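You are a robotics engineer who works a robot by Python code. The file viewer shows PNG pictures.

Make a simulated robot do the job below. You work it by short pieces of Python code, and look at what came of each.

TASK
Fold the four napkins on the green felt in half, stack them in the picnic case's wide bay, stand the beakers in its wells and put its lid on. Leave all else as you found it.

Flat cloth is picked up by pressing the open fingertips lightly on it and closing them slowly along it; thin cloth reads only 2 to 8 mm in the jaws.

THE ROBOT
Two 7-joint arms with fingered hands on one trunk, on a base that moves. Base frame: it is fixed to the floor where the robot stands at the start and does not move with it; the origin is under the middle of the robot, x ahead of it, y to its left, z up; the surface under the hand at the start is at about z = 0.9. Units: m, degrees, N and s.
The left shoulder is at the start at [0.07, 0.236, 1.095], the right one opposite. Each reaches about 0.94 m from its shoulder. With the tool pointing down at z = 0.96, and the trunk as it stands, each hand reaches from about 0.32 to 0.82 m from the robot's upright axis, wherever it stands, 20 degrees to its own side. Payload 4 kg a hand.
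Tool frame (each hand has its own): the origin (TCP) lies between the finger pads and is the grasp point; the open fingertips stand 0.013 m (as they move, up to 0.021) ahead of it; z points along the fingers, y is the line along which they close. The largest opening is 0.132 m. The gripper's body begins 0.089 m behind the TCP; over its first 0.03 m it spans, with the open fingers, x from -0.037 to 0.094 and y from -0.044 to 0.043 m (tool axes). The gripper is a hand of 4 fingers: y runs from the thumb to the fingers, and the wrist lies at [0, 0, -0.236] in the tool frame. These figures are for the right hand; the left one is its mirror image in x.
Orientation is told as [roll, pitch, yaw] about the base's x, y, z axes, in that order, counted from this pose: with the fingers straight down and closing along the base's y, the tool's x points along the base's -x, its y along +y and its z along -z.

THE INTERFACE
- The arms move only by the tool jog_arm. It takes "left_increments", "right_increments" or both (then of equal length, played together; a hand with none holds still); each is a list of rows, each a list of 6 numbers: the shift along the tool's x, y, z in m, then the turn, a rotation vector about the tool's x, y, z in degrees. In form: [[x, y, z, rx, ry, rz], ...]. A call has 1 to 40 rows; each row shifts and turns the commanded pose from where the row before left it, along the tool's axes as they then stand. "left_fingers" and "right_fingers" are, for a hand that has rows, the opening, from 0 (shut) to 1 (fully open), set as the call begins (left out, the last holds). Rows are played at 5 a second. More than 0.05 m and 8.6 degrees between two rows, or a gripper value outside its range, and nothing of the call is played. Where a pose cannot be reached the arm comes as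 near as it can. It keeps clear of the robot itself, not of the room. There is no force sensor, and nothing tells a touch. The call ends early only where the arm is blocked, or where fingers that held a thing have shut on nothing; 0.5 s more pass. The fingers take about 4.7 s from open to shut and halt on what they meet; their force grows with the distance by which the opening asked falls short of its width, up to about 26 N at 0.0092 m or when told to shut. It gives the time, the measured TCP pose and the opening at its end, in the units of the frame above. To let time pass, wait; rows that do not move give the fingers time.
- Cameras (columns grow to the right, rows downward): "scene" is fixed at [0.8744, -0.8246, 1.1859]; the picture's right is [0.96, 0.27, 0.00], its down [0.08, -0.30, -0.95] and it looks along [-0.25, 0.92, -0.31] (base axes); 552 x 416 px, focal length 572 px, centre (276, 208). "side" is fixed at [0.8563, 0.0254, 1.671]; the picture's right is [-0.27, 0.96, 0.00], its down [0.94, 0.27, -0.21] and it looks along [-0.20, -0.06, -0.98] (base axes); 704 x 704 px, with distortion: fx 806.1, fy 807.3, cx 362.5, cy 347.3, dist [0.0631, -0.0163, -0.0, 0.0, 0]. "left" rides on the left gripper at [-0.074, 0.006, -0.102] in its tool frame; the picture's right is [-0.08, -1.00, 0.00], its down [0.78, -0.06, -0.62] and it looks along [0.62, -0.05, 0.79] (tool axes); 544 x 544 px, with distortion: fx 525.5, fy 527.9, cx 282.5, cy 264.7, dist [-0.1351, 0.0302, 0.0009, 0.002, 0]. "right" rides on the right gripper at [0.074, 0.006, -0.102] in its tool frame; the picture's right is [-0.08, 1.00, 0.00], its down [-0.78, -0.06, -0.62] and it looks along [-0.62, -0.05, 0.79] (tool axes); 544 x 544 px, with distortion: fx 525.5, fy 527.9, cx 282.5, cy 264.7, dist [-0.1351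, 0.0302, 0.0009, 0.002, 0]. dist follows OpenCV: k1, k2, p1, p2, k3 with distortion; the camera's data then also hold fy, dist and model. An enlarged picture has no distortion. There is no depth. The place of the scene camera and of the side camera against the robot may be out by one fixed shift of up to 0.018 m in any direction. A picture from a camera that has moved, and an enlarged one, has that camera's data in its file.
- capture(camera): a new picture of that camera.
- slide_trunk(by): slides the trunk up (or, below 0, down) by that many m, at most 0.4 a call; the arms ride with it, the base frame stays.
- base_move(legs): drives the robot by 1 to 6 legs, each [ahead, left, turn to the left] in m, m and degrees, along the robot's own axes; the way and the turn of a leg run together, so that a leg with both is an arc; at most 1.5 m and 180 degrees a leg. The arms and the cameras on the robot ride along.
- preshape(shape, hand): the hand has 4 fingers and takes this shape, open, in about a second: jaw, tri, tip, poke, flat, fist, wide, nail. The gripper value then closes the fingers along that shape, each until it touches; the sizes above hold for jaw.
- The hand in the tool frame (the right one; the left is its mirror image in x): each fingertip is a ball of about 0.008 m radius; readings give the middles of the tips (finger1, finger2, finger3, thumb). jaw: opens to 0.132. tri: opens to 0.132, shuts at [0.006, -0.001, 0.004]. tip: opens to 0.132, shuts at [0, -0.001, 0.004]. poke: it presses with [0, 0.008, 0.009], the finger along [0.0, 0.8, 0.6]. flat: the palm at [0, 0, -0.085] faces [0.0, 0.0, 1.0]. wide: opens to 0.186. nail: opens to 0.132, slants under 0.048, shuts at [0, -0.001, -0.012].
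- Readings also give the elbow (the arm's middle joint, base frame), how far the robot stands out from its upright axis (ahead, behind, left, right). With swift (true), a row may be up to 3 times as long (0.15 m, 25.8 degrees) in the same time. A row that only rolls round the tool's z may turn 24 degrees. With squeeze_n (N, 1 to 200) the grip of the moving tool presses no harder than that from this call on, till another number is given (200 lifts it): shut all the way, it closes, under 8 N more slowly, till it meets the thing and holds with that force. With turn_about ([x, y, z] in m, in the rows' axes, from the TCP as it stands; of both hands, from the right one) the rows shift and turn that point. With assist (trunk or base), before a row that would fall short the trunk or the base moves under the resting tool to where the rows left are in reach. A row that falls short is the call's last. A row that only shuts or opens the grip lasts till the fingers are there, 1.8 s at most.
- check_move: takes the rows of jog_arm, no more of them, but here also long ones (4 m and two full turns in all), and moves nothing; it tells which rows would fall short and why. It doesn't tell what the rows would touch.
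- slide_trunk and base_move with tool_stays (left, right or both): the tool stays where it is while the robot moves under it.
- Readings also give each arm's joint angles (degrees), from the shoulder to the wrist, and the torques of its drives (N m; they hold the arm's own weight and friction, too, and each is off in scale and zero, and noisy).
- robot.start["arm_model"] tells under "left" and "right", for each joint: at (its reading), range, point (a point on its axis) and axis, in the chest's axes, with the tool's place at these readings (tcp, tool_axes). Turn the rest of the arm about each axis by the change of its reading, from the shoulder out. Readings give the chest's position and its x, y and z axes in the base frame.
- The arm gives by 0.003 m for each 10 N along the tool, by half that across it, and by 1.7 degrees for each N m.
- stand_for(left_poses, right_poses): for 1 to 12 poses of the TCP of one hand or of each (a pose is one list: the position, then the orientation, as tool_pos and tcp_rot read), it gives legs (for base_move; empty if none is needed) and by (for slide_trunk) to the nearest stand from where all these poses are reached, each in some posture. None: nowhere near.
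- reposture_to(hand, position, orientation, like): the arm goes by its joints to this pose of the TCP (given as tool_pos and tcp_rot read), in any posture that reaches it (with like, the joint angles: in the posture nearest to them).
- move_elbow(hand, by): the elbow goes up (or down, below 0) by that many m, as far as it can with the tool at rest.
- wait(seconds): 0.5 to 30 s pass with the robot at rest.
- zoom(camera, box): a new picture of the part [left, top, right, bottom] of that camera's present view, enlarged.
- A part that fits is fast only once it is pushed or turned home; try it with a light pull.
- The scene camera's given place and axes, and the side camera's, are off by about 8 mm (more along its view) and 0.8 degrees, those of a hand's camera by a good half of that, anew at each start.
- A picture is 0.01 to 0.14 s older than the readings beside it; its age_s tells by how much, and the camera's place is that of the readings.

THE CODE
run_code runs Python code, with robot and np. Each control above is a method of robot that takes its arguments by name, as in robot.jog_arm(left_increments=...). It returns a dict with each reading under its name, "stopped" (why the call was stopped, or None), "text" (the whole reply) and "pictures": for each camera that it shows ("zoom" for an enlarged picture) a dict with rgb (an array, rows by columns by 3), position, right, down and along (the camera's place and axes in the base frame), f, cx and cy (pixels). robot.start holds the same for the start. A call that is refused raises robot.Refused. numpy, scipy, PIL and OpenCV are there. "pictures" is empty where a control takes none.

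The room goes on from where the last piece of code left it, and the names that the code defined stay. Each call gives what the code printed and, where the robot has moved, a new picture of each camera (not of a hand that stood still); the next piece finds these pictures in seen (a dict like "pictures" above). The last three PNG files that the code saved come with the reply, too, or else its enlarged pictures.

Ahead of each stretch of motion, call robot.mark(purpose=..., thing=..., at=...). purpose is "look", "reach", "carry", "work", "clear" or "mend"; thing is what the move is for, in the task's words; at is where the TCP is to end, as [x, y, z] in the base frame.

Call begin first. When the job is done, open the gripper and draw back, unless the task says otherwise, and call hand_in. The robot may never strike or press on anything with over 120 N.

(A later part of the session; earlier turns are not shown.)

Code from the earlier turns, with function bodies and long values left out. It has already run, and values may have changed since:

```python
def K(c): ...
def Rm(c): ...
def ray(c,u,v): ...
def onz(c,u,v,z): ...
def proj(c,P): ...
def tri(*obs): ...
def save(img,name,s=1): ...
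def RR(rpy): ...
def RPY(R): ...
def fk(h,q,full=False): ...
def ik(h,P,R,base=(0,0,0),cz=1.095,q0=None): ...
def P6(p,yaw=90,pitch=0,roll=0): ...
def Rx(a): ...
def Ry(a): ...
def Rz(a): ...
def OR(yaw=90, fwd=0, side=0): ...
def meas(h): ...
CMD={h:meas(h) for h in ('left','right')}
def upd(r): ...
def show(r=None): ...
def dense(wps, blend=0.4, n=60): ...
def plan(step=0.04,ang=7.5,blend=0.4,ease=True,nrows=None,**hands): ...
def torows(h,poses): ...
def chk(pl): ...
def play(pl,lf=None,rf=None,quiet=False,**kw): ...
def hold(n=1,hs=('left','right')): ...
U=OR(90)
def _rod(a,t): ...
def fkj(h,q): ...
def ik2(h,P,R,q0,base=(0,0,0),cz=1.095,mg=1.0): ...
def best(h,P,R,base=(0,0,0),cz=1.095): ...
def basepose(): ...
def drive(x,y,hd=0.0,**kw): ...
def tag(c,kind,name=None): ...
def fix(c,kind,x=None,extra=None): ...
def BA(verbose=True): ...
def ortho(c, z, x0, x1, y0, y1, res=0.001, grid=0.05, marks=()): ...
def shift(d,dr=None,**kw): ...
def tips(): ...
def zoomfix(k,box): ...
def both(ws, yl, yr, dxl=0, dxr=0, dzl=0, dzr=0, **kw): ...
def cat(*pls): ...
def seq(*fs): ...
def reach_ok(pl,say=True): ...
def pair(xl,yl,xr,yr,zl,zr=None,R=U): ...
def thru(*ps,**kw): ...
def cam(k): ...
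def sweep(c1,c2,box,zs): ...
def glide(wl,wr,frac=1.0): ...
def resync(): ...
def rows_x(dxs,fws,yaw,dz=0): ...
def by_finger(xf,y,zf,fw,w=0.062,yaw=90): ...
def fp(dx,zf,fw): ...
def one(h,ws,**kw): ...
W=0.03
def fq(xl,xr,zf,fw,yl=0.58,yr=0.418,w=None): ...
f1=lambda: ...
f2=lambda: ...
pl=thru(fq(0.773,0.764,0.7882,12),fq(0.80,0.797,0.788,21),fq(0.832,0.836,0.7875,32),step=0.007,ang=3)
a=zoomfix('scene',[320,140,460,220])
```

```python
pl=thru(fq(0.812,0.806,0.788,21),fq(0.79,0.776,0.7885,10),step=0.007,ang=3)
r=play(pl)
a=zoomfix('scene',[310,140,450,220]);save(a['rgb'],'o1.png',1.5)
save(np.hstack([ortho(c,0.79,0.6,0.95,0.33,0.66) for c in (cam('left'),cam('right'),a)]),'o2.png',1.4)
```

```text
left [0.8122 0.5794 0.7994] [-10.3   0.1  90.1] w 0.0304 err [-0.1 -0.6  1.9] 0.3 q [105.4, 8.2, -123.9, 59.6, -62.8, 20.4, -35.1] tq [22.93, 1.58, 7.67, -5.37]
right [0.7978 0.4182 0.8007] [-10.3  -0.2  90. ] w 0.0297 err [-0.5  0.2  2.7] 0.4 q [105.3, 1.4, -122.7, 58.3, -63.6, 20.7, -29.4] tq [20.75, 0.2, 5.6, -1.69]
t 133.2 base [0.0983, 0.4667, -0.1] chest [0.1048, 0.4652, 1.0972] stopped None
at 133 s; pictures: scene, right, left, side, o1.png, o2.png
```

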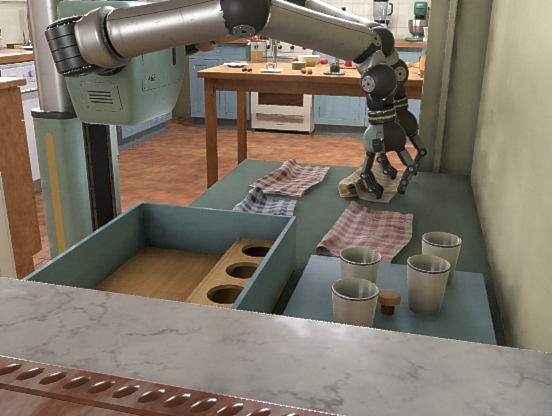

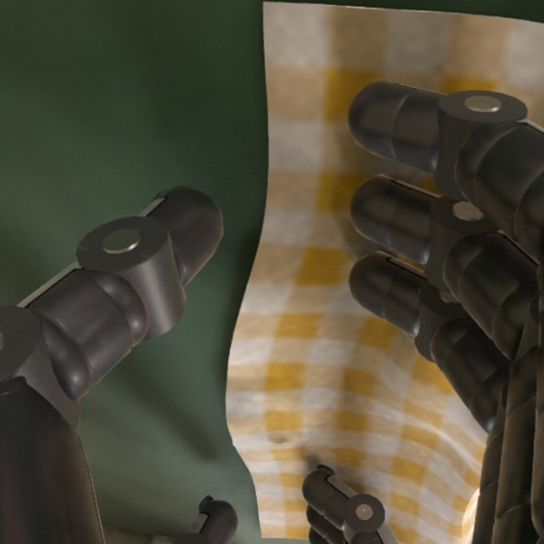

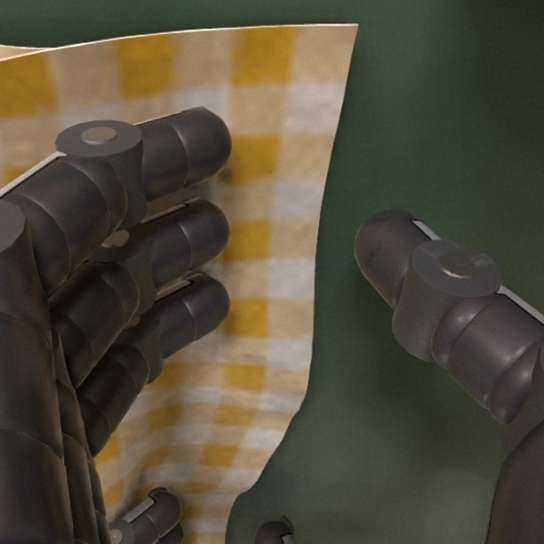

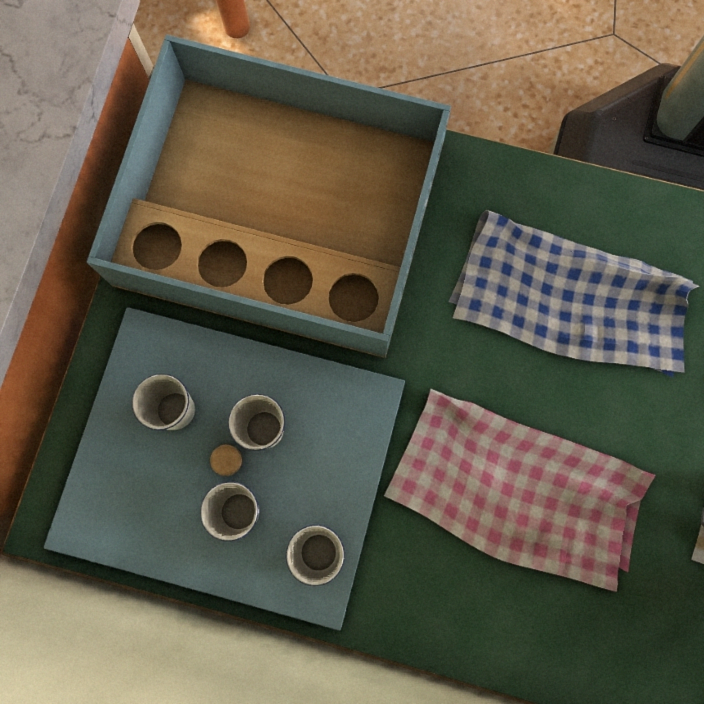

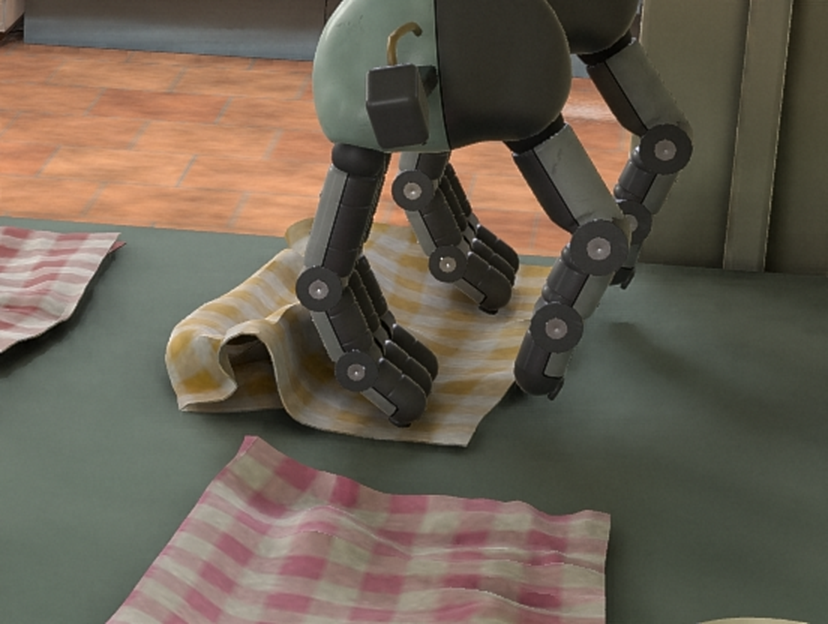

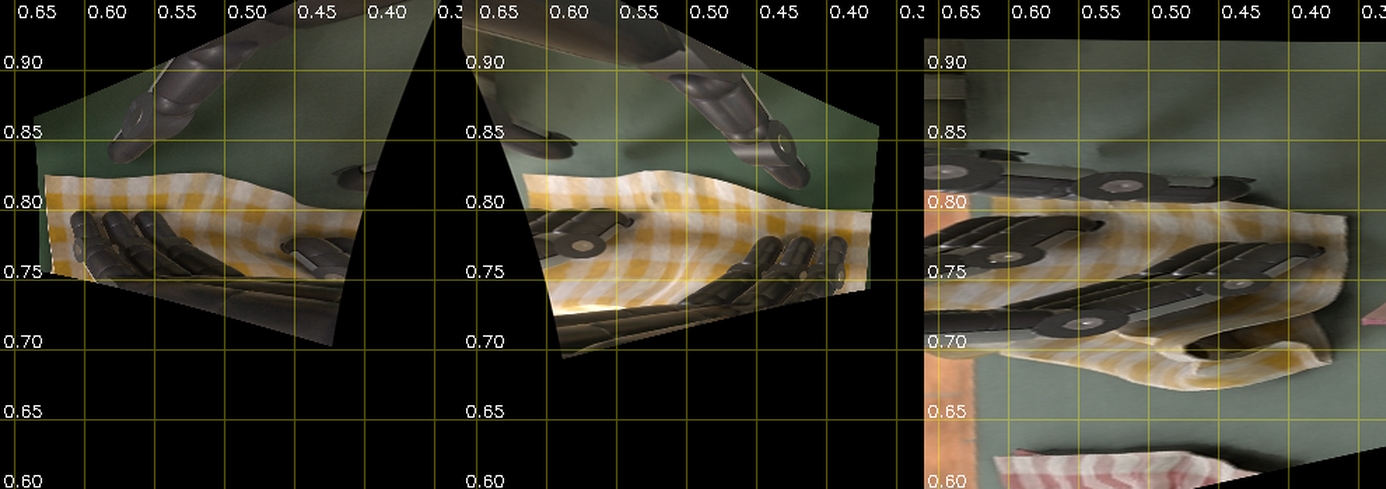

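```python
robot.mark(purpose='mend',thing='yellow napkin',at=[0.715,0.41,0.81])
pl=thru(pair(0.805,0.58,0.795,0.418,0.85,R=OR(90,8)),pair(0.715,0.585,0.715,0.41,0.865,R=U),step=0.025)
r=play(pl,lf=0.42,rf=0.42)
cl,cr=cam('left'),cam('right')
a=zoomfix('scene',[328,150,418,218]);save(a['rgb'],'o1.png',1.8)
save(np.hstack([ortho(c,0.79,0.62,0.88,0.33,0.66) for c in (cl,cr)]),'o2.png',2)
```

```text
left [0.7148 0.5844 0.8662] [-0.2  0.1 89.9] w 0.0545 err [-0.2 -0.6  1.2] 0.2 q [114.8, 15.5, -118.6, 77.3, -74.0, 27.6, -30.3] tq [20.35, 0.99, 8.58, -5.04]
right [0.7131 0.41   0.8661] [-0.2  0.1 90. ] w 0.0545 err [-1.9  0.   1.1] 0.2 q [115.3, 6.6, -120.2, 73.3, -71.1, 31.2, -24.7] tq [21.92, 0.86, 7.06, -4.1]
t 135.1 base [0.0983, 0.4667, -0.1] chest [0.1048, 0.4653, 1.0969] stopped None
at 135 s; pictures: scene, right, left, side, o1.png, o2.png
```

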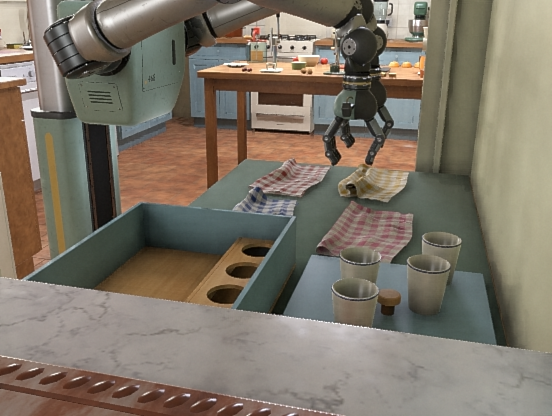

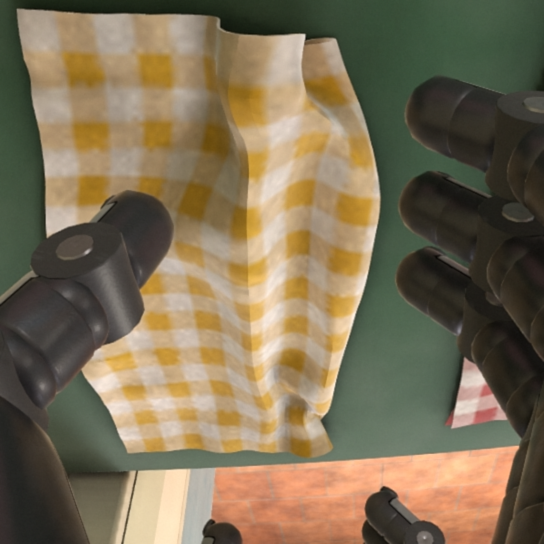

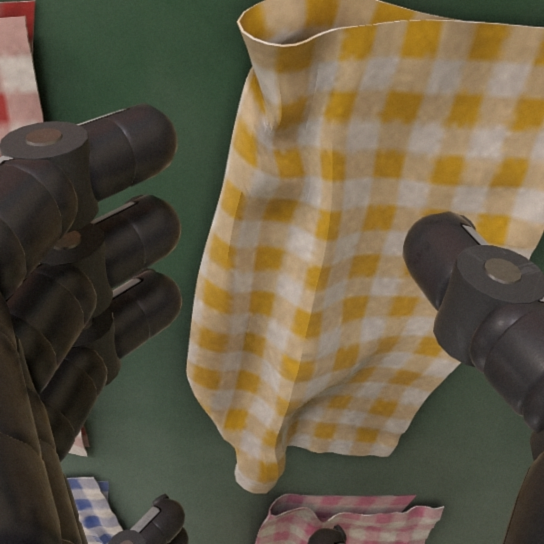

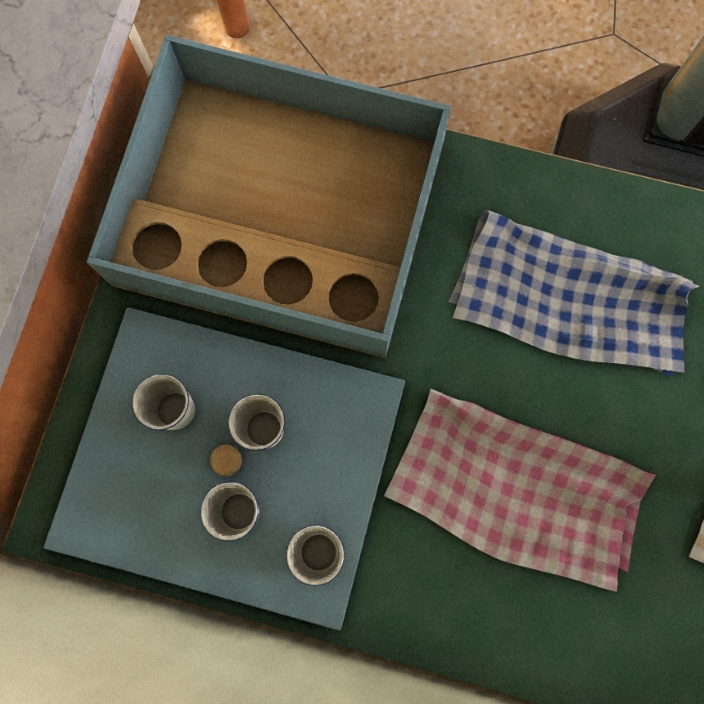

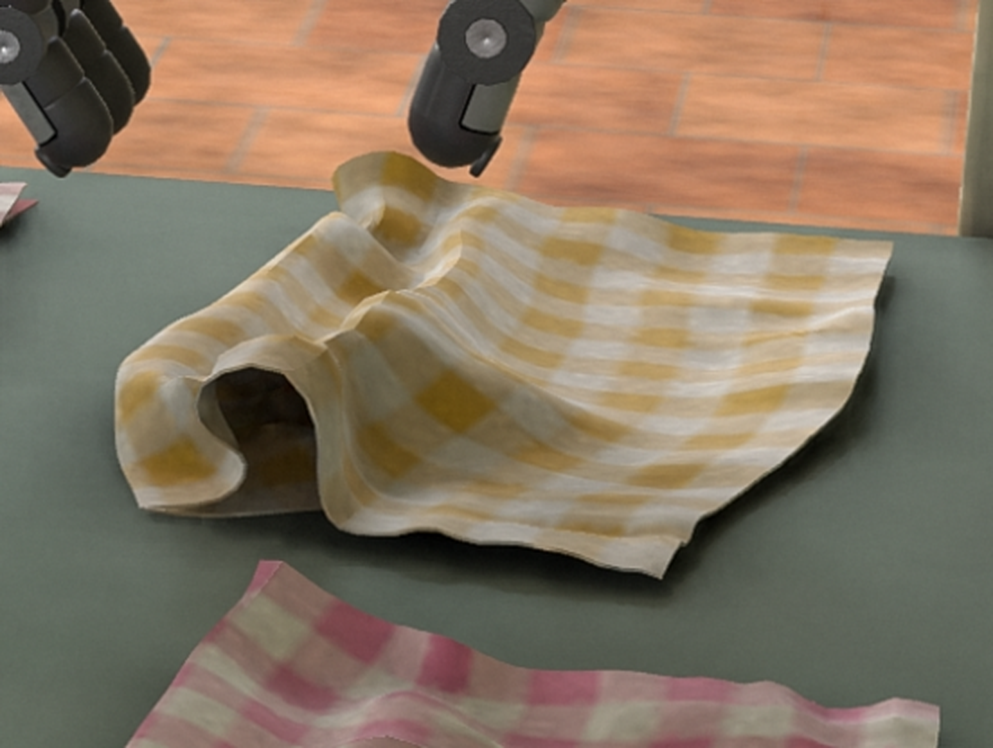

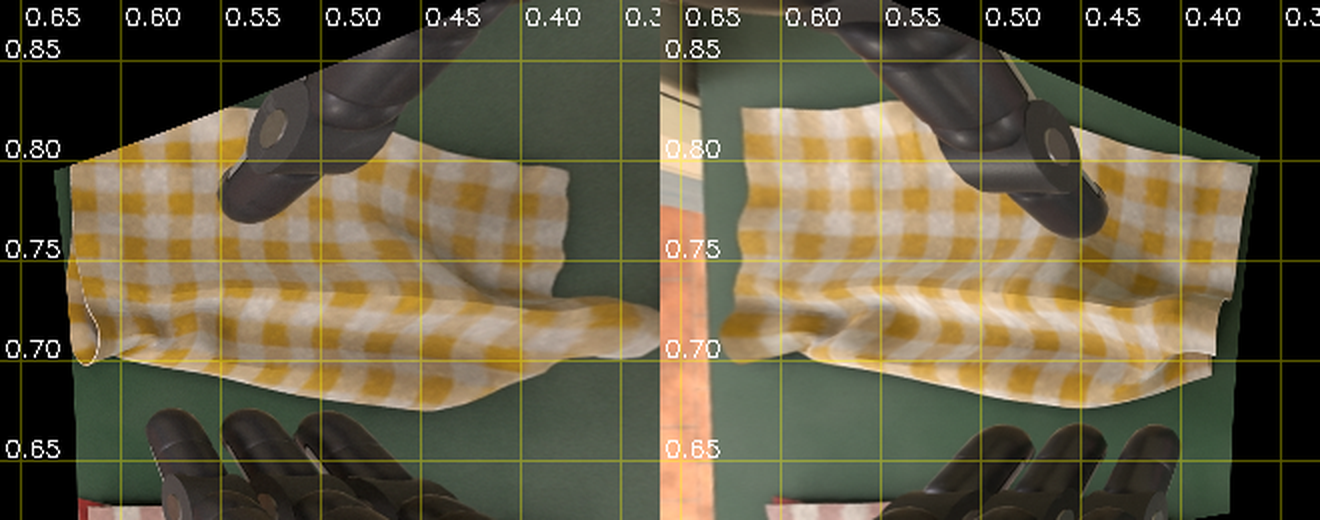

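```python
yl,yr=0.583,0.412
def hi(p,dz): return {h:(p[h][0]+np.array([0,0,dz]),p[h][1]) for h in p}
g0=dict(left=by_finger(0.683,yl,0.7895,-1,0.038),right=by_finger(0.671,yr,0.7915,11,0.05))
pl=seq(lambda:thru(hi(g0,0.035),step=0.012),lambda:thru(g0,step=0.009,ease=False))
r=play(pl,lf=0.038/0.132,rf=0.05/0.132);tips()
a=zoomfix('scene',[328,150,418,218]);save(a['rgb'],'o1.png',1.6)
```

```text
left [0.7112 0.5825 0.7963] [ 0.8  0.3 89.9] w 0.0393 err [ 0.6 -0.5  2.3] 0.4 q [107.8, 15.5, -119.5, 77.2, -69.6, 22.7, -29.0] tq [20.17, 1.53, 8.87, -3.6]
right [0.7008 0.4117 0.8035] [-10.9  -0.2  90. ] w 0.0498 err [-2.1 -0.3  0.7] 0.2 q [110.9, 12.8, -118.4, 90.1, -63.5, 9.4, -12.8] tq [21.52, 0.7, 8.05, -2.52]
t 137.3 base [0.0983, 0.4667, -0.1] chest [0.1045, 0.4652, 1.097] stopped None
left [[0.0268, 0.0048], [0.0275, 0.0052], [0.0272, 0.0048], [-0.0287, 0.0037]]
right [[0.0333, 0.0058], [0.034, 0.0048], [0.0328, 0.005], [-0.0341, 0.004]]
at 137 s; pictures: scene, right, left, side, o1.png
```

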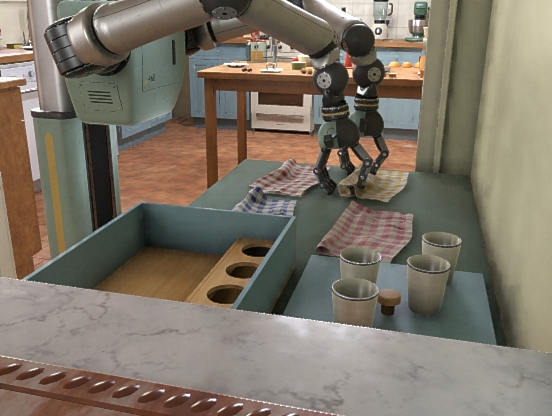

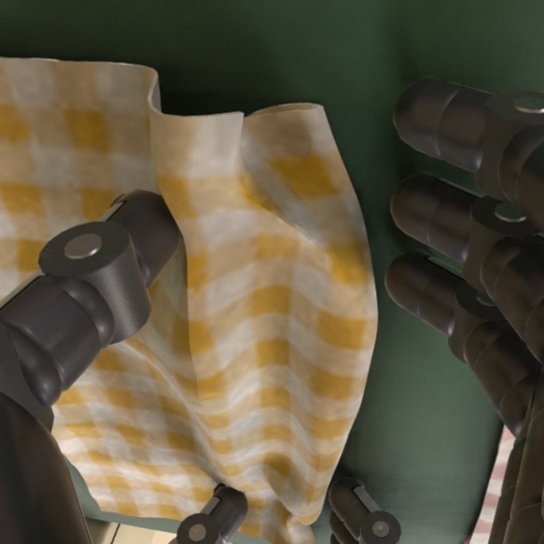

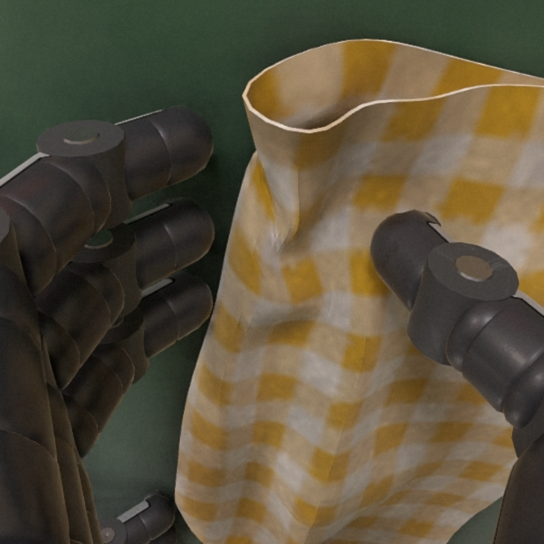

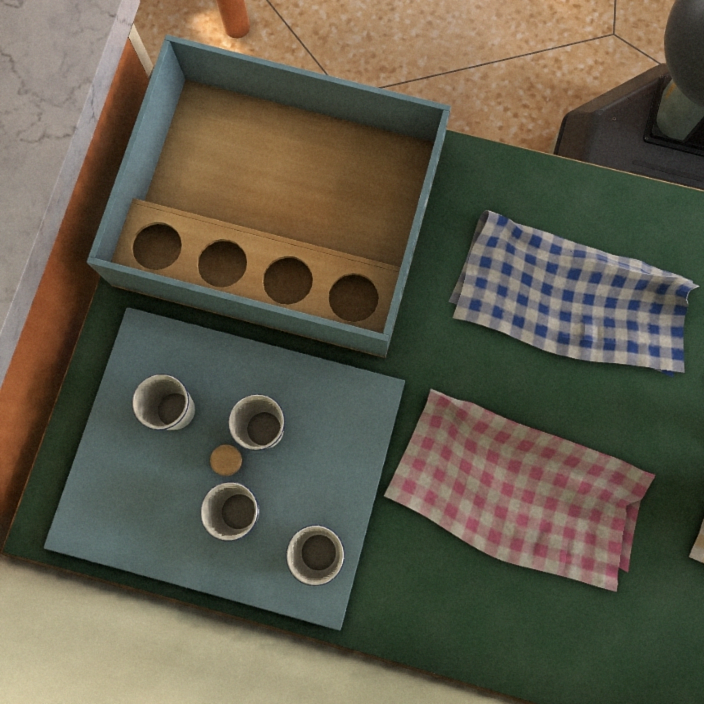

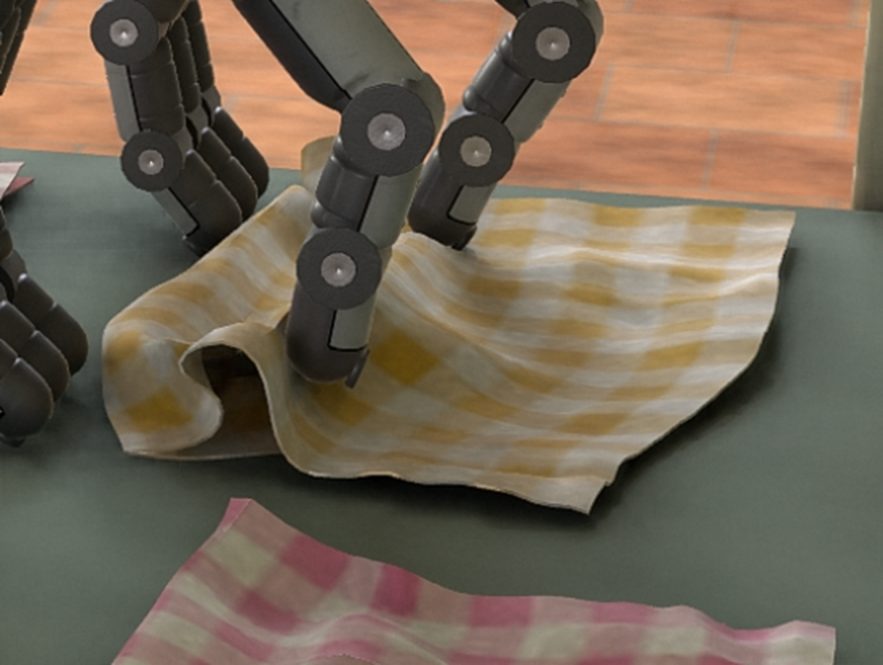

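```python
robot.mark(purpose='mend',thing='yellow napkin',at=[0.70,yr,0.80])
pl=plan(left=[([0.708,yl,0.7945],OR(90,-1))],right=[([0.701,yr,0.7985],OR(90,5))],nrows=10,ease=False)
try: r=play(pl,lf=0.006,rf=0.006,squeeze_n=12)
except RuntimeError as e_: print(e_)
tips()
a=zoomfix('scene',[322,150,412,218]);save(a['rgb'],'o1.png',1.6)
```

```text
left [0.7072 0.5829 0.7974] [ 0.8  0.3 89.9] w 0.0 err [-0.8 -0.1  2.9] 0.4 q [107.9, 15.9, -119.3, 78.1, -69.7, 22.4, -28.5] tq [18.25, 0.86, 8.04, -4.17]
right [0.6987 0.4125 0.8001] [-5.1 -0.3 90.1] w 0.0 err [-2.3  0.5  1.6] 0.3 q [109.6, 10.8, -118.8, 83.7, -65.3, 16.8, -16.9] tq [20.21, -0.35, 6.73, -2.73]
t 139.7 base [0.0983, 0.4667, -0.1] chest [0.1036, 0.4652, 1.097] stopped None
left [[0.0015, 0.0069], [0.0069, 0.0073], [0.0013, 0.0054], [-0.0119, 0.0042]]
right [[0.0012, 0.005], [0.0082, 0.0059], [0.003, 0.0056], [-0.0117, 0.0055]]
at 140 s; pictures: scene, right, left, side, o1.png
```

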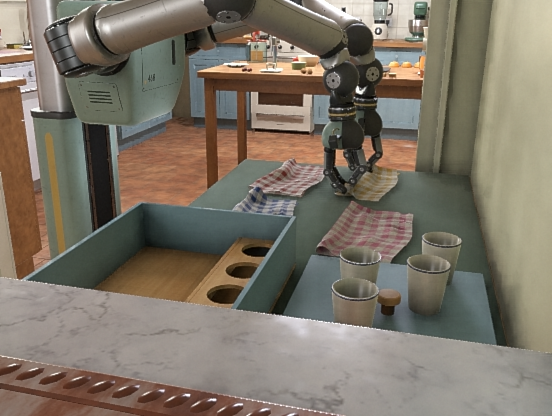

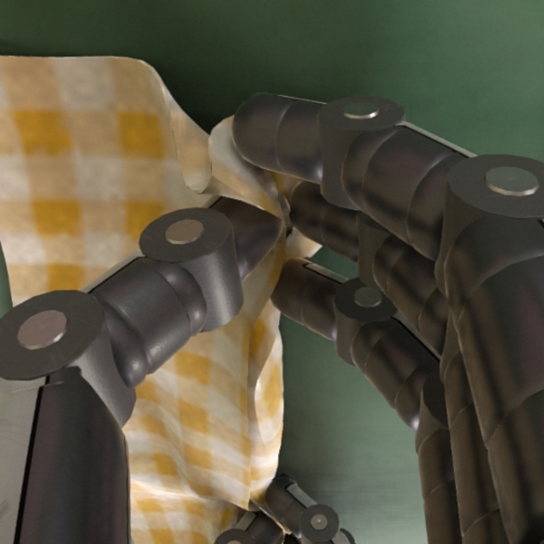

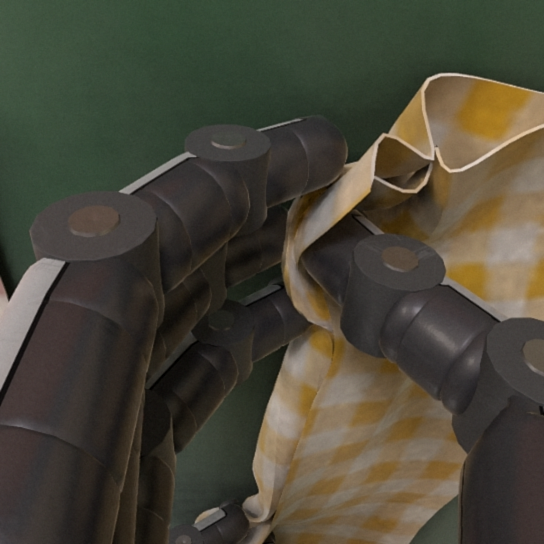

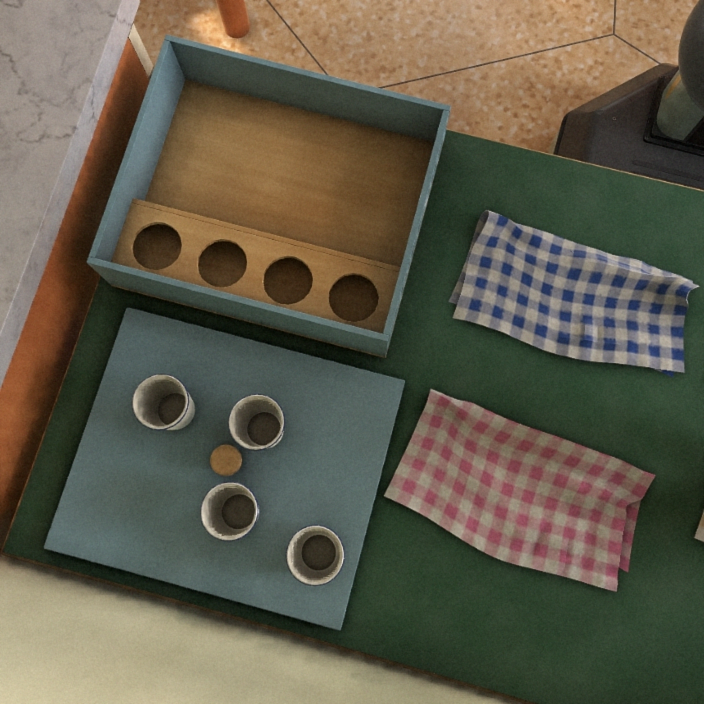

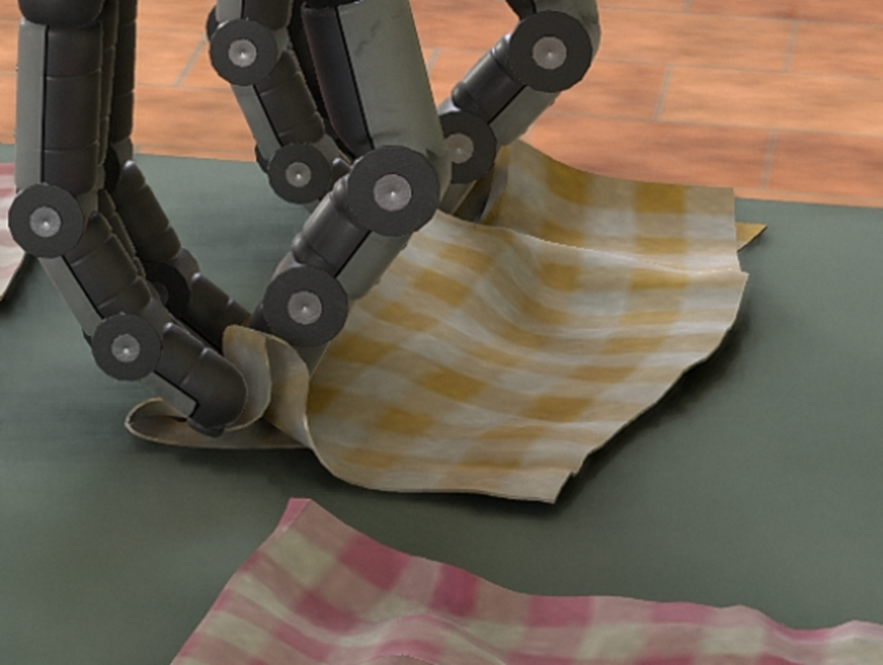

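```python
robot.mark(purpose='mend',thing='yellow napkin',at=[0.80,yr,0.925])
yl,yr=0.586,0.409
pl=both([(0.725,0.86,OR(90,6)),(0.79,0.93,OR(90,16))],yl,yr,step=0.018)
if reach_ok(pl):
    r=play(pl);tips()
    a=zoomfix('scene',[320,100,460,205]);save(a['rgb'],'o2.png',1.6)
```

```text
left [0.7887 0.5849 0.9319] [-16.2   0.   90. ] w 0.0 err [-1.3 -1.1  1.9] 0.2 q [119.8, 15.4, -118.1, 74.7, -69.5, 18.7, -30.6] tq [20.98, 3.48, 7.49, -6.14]
right [0.7874 0.4105 0.9312] [-16.2  -0.2  90.5] w 0.0 err [-2.6  1.5  1.2] 0.6 q [120.0, 6.8, -119.6, 70.5, -67.4, 22.0, -25.7] tq [22.67, 3.42, 5.33, -4.7]
t 142.8 base [0.0983, 0.4667, -0.1] chest [0.1046, 0.4652, 1.0963] stopped None
left [[-0.0032, 0.0039], [0.0069, 0.0073], [-0.0013, 0.0049], [-0.0112, 0.0043]]
right [[-0.0018, 0.0026], [0.0091, 0.0088], [-0.0001, 0.0035], [-0.0096, 0.0038]]
at 143 s; pictures: scene, right, left, side, o2.png
```

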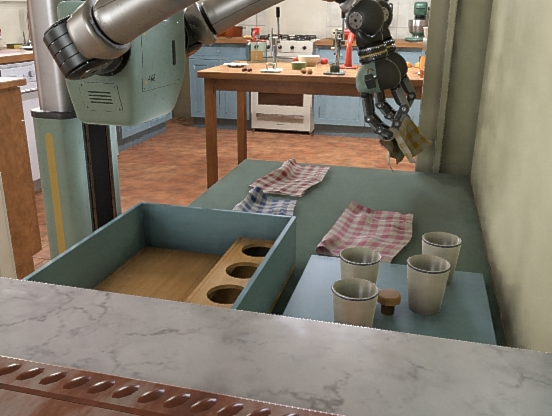

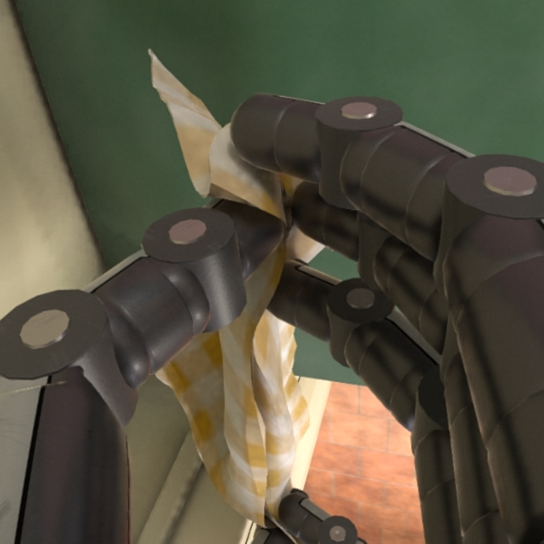

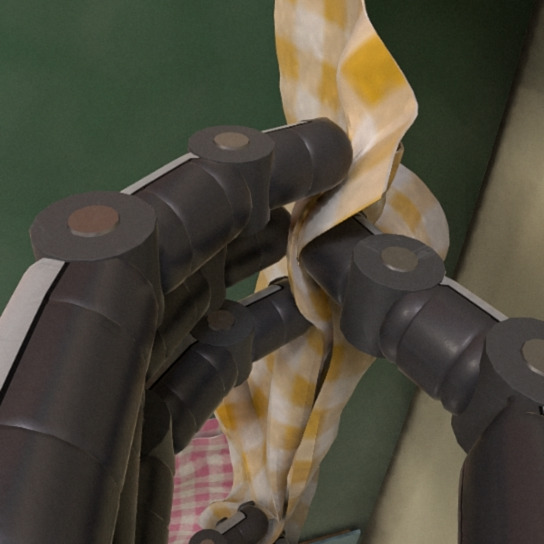

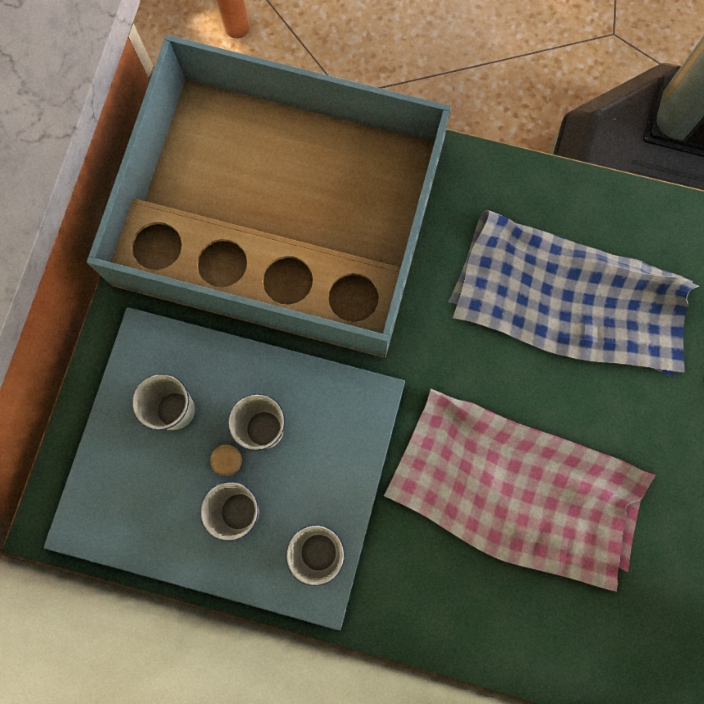

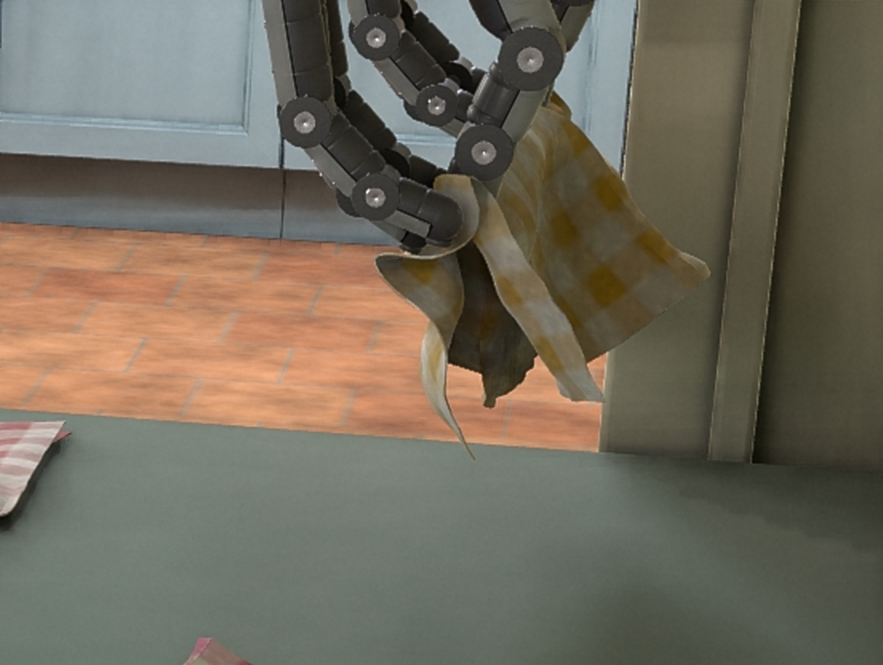

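```python
robot.mark(purpose='mend',thing='yellow napkin',at=[0.705,yr,0.809])
f1=lambda:both([(0.815,0.875,OR(90,26)),(0.755,0.83,OR(90,35)),(0.70,0.809,OR(90,38))],yl,yr,step=0.016)
f2=lambda:seq(lambda:both([(0.686,0.815,OR(90,28))],yl,yr,nrows=6,ease=False),lambda:both([(0.665,0.82,OR(90,16)),(0.69,0.87,OR(90,8))],yl,yr,step=0.018))
if reach_ok(seq(f1,f2)):
    r=play(f1(),quiet=True)
    r=play(f2(),lf=0.3,rf=0.3)
    cl,cr=cam('left'),cam('right')
    a=zoomfix('scene',[322,150,412,218]);save(a['rgb'],'o1.png',1.8)
    save(np.hstack([ortho(c,0.79,0.62,0.88,0.33,0.66) for c in (cl,cr)]),'o2.png',2)
```

```text
left [0.6893 0.5851 0.8709] [-8.2  0.4 89.8] w 0.0399 err [-0.7 -0.9  0.9] 0.5 q [118.0, 22.8, -116.5, 95.1, -69.5, 16.3, -19.1] tq [18.31, 1.29, 9.44, -4.28]
right [0.6881 0.4086 0.8707] [-8.3 -0.2 90.2] w 0.0393 err [-1.9 -0.4  0.7] 0.4 q [118.2, 13.6, -116.8, 91.1, -67.4, 18.7, -13.3] tq [20.37, 0.9, 7.7, -3.04]
t 149.3 base [0.0983, 0.4667, -0.1] chest [0.1044, 0.4652, 1.0978] stopped None
at 149 s; pictures: scene, right, left, side, o1.png, o2.png
```

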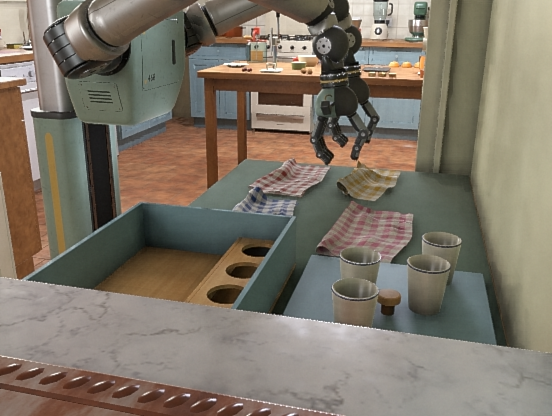

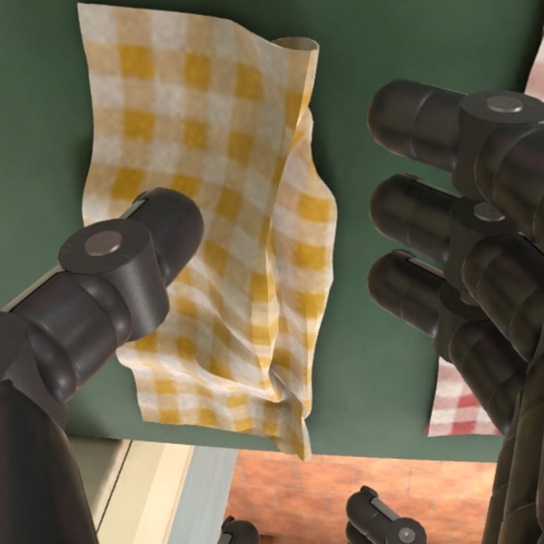

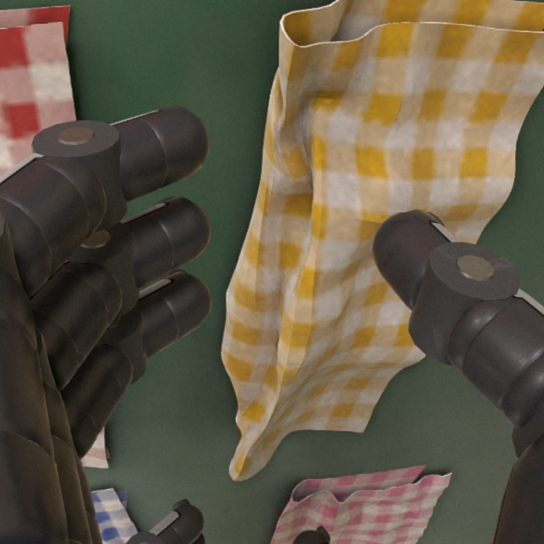

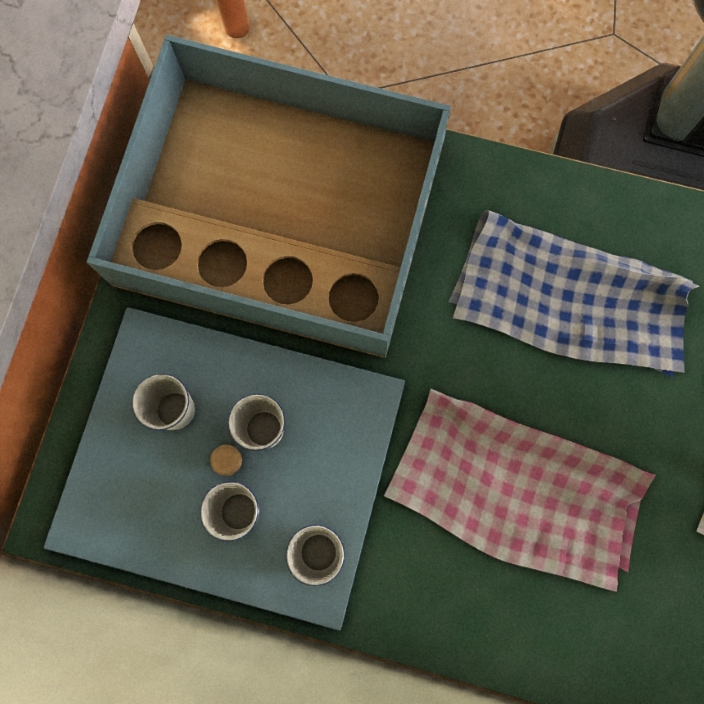

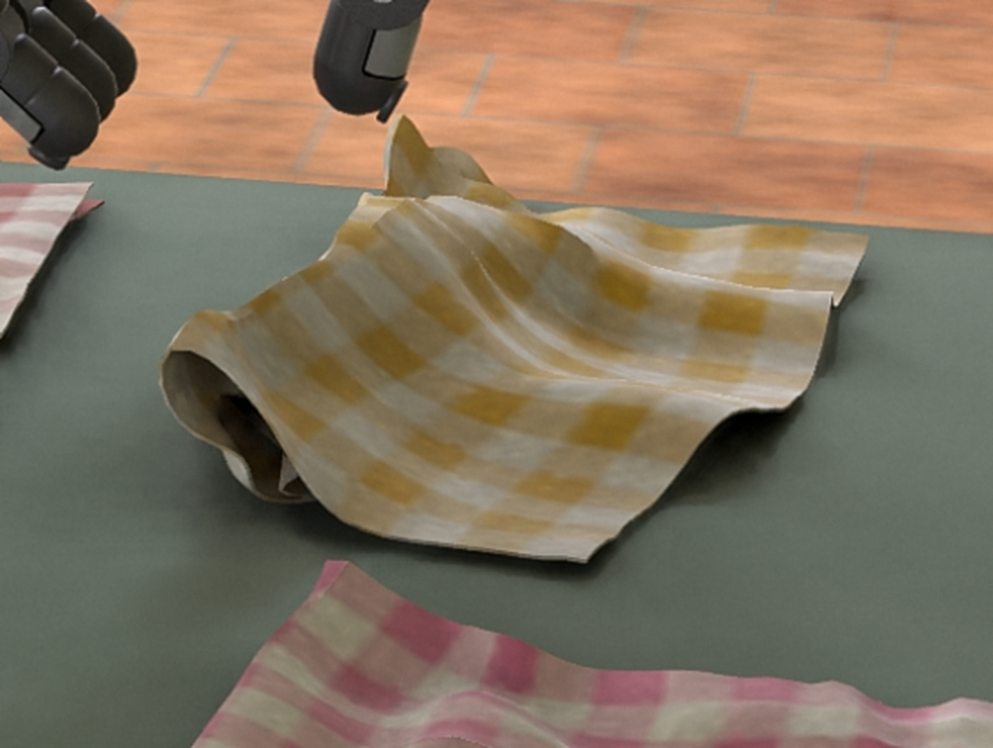

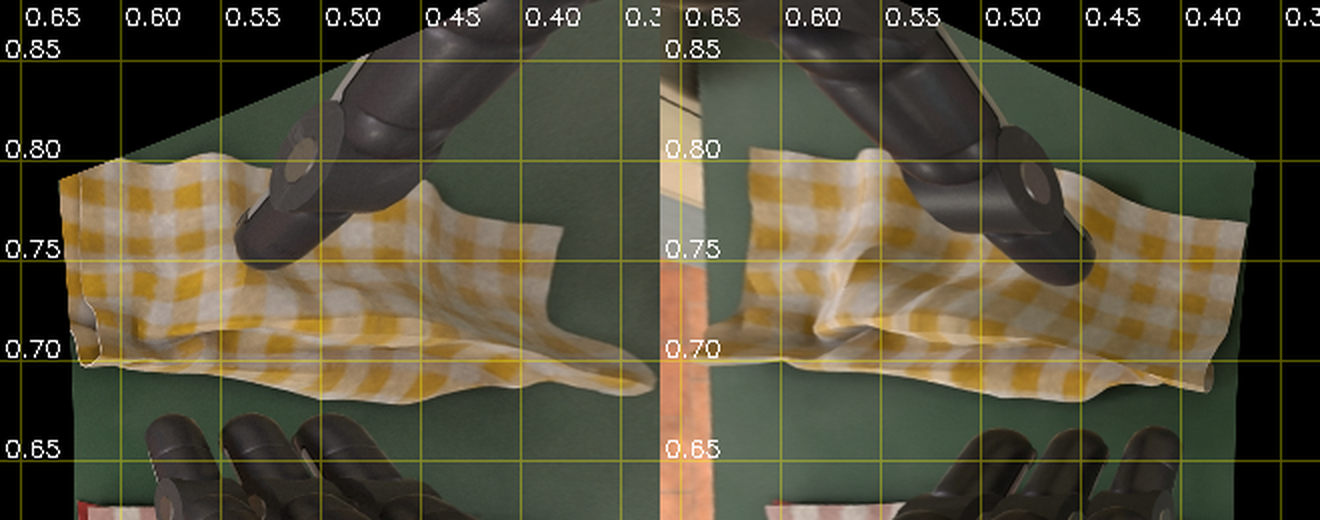

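```python
robot.mark(purpose='mend',thing='yellow napkin',at=[0.76,0.41,0.795])
yl,yr=0.588,0.408
g0=dict(left=by_finger(0.724,yl,0.7885,-1.2,0.05),right=by_finger(0.706,yr,0.789,-1.2,0.042))
print(g0['left'][0],g0['right'][0])
pl=seq(lambda:thru(hi(g0,0.04),step=0.02),lambda:thru(g0,step=0.009,ease=False))
if reach_ok(pl):
    r=play(pl,lf=0.05/0.132,rf=0.042/0.132);tips();print(r['left_joint torques'],r['right_joint torques'])
    a=zoomfix('scene',[322,150,412,218]);save(a['rgb'],'o1.png',1.6)
```

```text
[0.7576 0.588  0.7928] [0.7356 0.408  0.7934]
left [0.7577 0.5879 0.7955] [ 0.9  0.2 90. ] w 0.0502 err [ 0.1 -0.1  2.7] 0.4 q [106.1, 8.4, -125.1, 60.9, -68.7, 30.1, -37.0] tq [20.04, 0.99, 6.64, -4.91]
right [0.7342 0.4078 0.7978] [ 1.1 -0.3 90.1] w 0.0416 err [-1.4 -0.2  4.4] 0.3 q [107.5, 3.2, -124.6, 64.6, -66.5, 30.8, -27.8] tq [18.61, -0.61, 4.34, -2.62]
t 151.8 base [0.0983, 0.4667, -0.1] chest [0.1037, 0.4652, 1.098] stopped None
left [[0.0328, 0.0058], [0.0329, 0.0049], [0.0331, 0.0047], [-0.0339, 0.0024]]
right [[0.0294, 0.0057], [0.0287, 0.0046], [0.0295, 0.0053], [-0.0305, 0.0038]]
[20.04, 0.99, 6.64, -4.91, -0.1, 0.02, -0.01] [18.61, -0.61, 4.34, -2.62, 0.06, 0.09, 0.12]
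at 152 s; pictures: scene, right, left, side, o1.png
```

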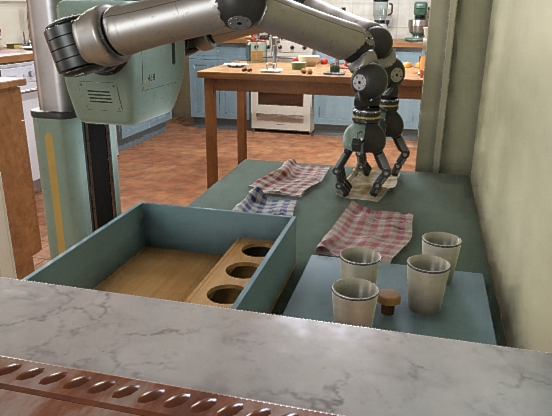

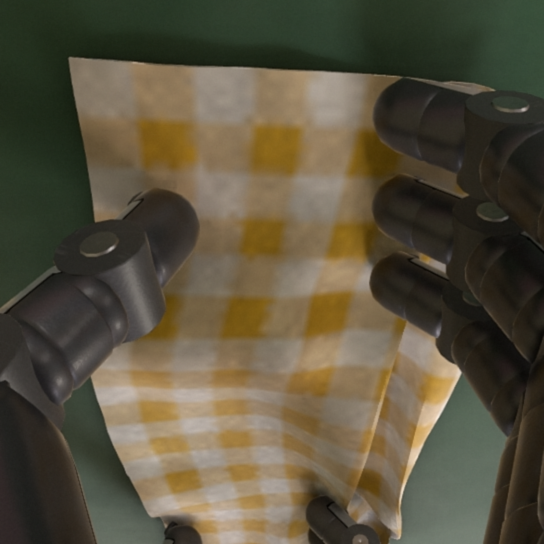

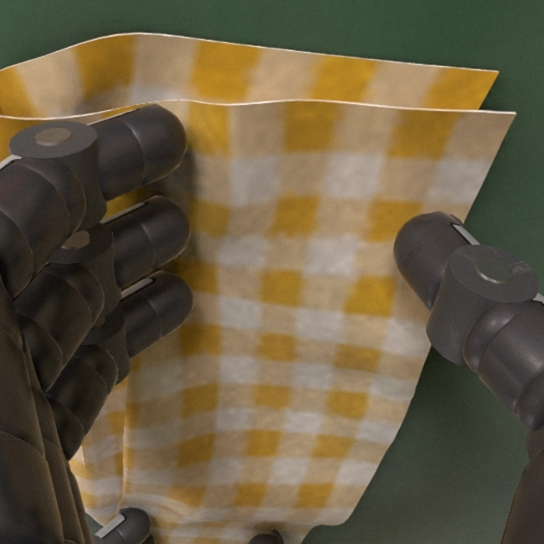

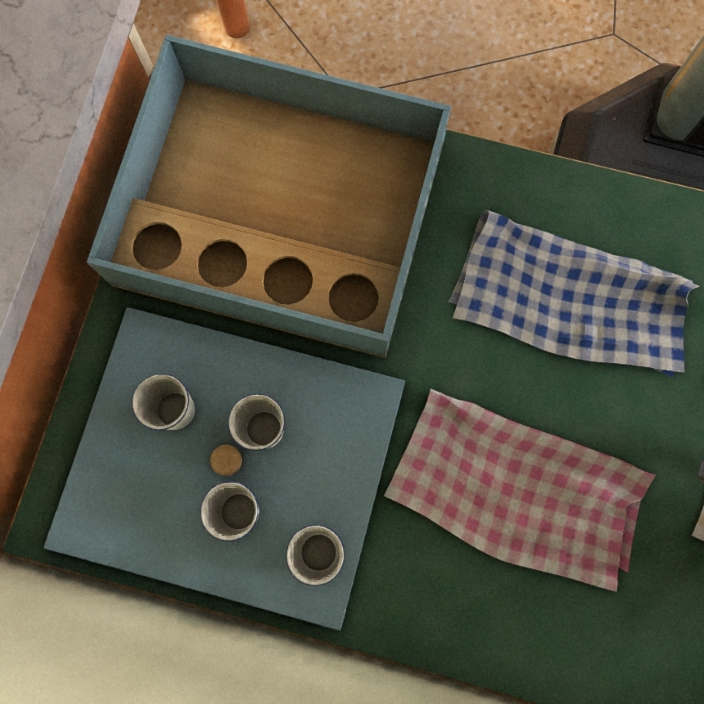

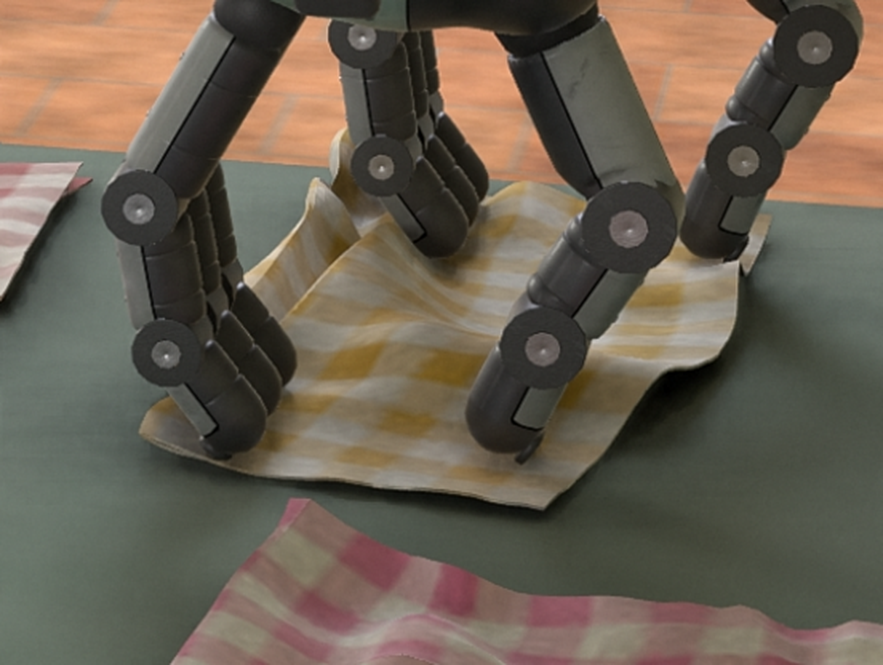

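```python
pl=rows_x([0.0028,0.0056,0.0084,0.0105],[-1.3,-1.5,-1.8,-2.1],90)
pl['left']=[(P+[0,0,-0.0005],R) for P,R in pl['left']]
r=play(pl,lf=0.028/0.132,rf=0.021/0.132);tips()
a=zoomfix('scene',[322,150,412,218]);save(a['rgb'],'o1.png',1.6)
```

```text
left [0.7691 0.5873 0.7959] [ 1.8  0.1 90. ] w 0.0294 err [ 1.  -0.7  3.6] 0.3 q [105.2, 5.2, -127.5, 54.4, -69.4, 34.2, -40.1] tq [22.41, 1.95, 7.08, -4.82]
right [0.7448 0.4082 0.7962] [ 2.2  0.1 90. ] w 0.0162 err [-1.3  0.2  2.8] 0.1 q [106.7, 0.2, -126.9, 58.6, -67.3, 34.6, -30.7] tq [23.09, 1.12, 5.36, -3.66]
t 153.9 base [0.0983, 0.4667, -0.1] chest [0.1047, 0.4653, 1.0979] stopped stopped in row 4 (left hand): the held thing left the tool; the commanded pose is now the measured one
STOPPED time: 153.9
left_tool_pos: [0.7691, 0.5873, 0.7959]
left_tcp_rot: [1.8, 0.1, 90.0]
left_gripper_width: 0.0294
left_shape: jaw
left_fingertips: [[-0.0229, 0.0241, 0.0051], [0.0006, 0.0224, 0.0054], [0.0225, 0.0222, 0.005], [-0.0003, -0.0266, 0.0048]]
left_joint angles: [105.2, 5.2, -127.5, 54.4, -69.4, 34.2, -40.1]
left_joint torques: [22.41, 1.95, 7.08, -4.82, -0.23, 0.02, 0.11]
left_elbow: [0.5111, 0.7069, 1.171]
right_tool_pos: [0.7448, 0.4082, 0.7962]
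right_tcp_rot: [2.2, 0.1, 90.0]
right_gripper_width: 0.0162
right_shape: jaw
right_fingertips: [[0.0225, 0.0141, 0.0051], [0.0006, 0.0144, 0.0041], [-0.0233, 0.0155, 0.0054], [-0.0003, -0.0146, 0.0018]]
right_joint angles: [106.7, 0.2, -126.9, 58.6, -67.3, 34.6, -30.7]
right_joint torques: [23.09, 1.12, 5.36, -3.66, -0.1, -0.08, 0.17]
right_elbow: [0.5082, 0.254, 1.1801]
left joints allow a turn about the tool's z of: [150.0, -220.0]
right joints allow a turn about the tool's z of: [210.0, -160.0]
trunk travel left (down, up): [-0.577, 0.363]
robot x, y, heading: [0.0983, 0.4667, -0.1]
stands out: [0.74, 0.29, 0.32, 0.31]
chest position: [0.1047, 0.4653, 1.0979]
chest axes: [[1.0, 0.001, -0.0045], [-0.001, 1.0, -0.0002], [0.0045, 0.0002, 1.0]]
stopped in row 4 (left hand): the held thing left the tool; the commanded pose is now the measured one
Traceback (most recent call last):
  File "code72", line 4, in <module>
    r=play(pl,lf=0.028/0.132,rf=0.021/0.132);tips()
  File "code7", line 60, in play
    raise RuntimeError('stopped: '+str(r['stopped']))
RuntimeError: stopped: stopped in row 4 (left hand): the held thing left the tool; the commanded pose is now the measured one
at 154 s; pictures: scene, right, left, side
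```

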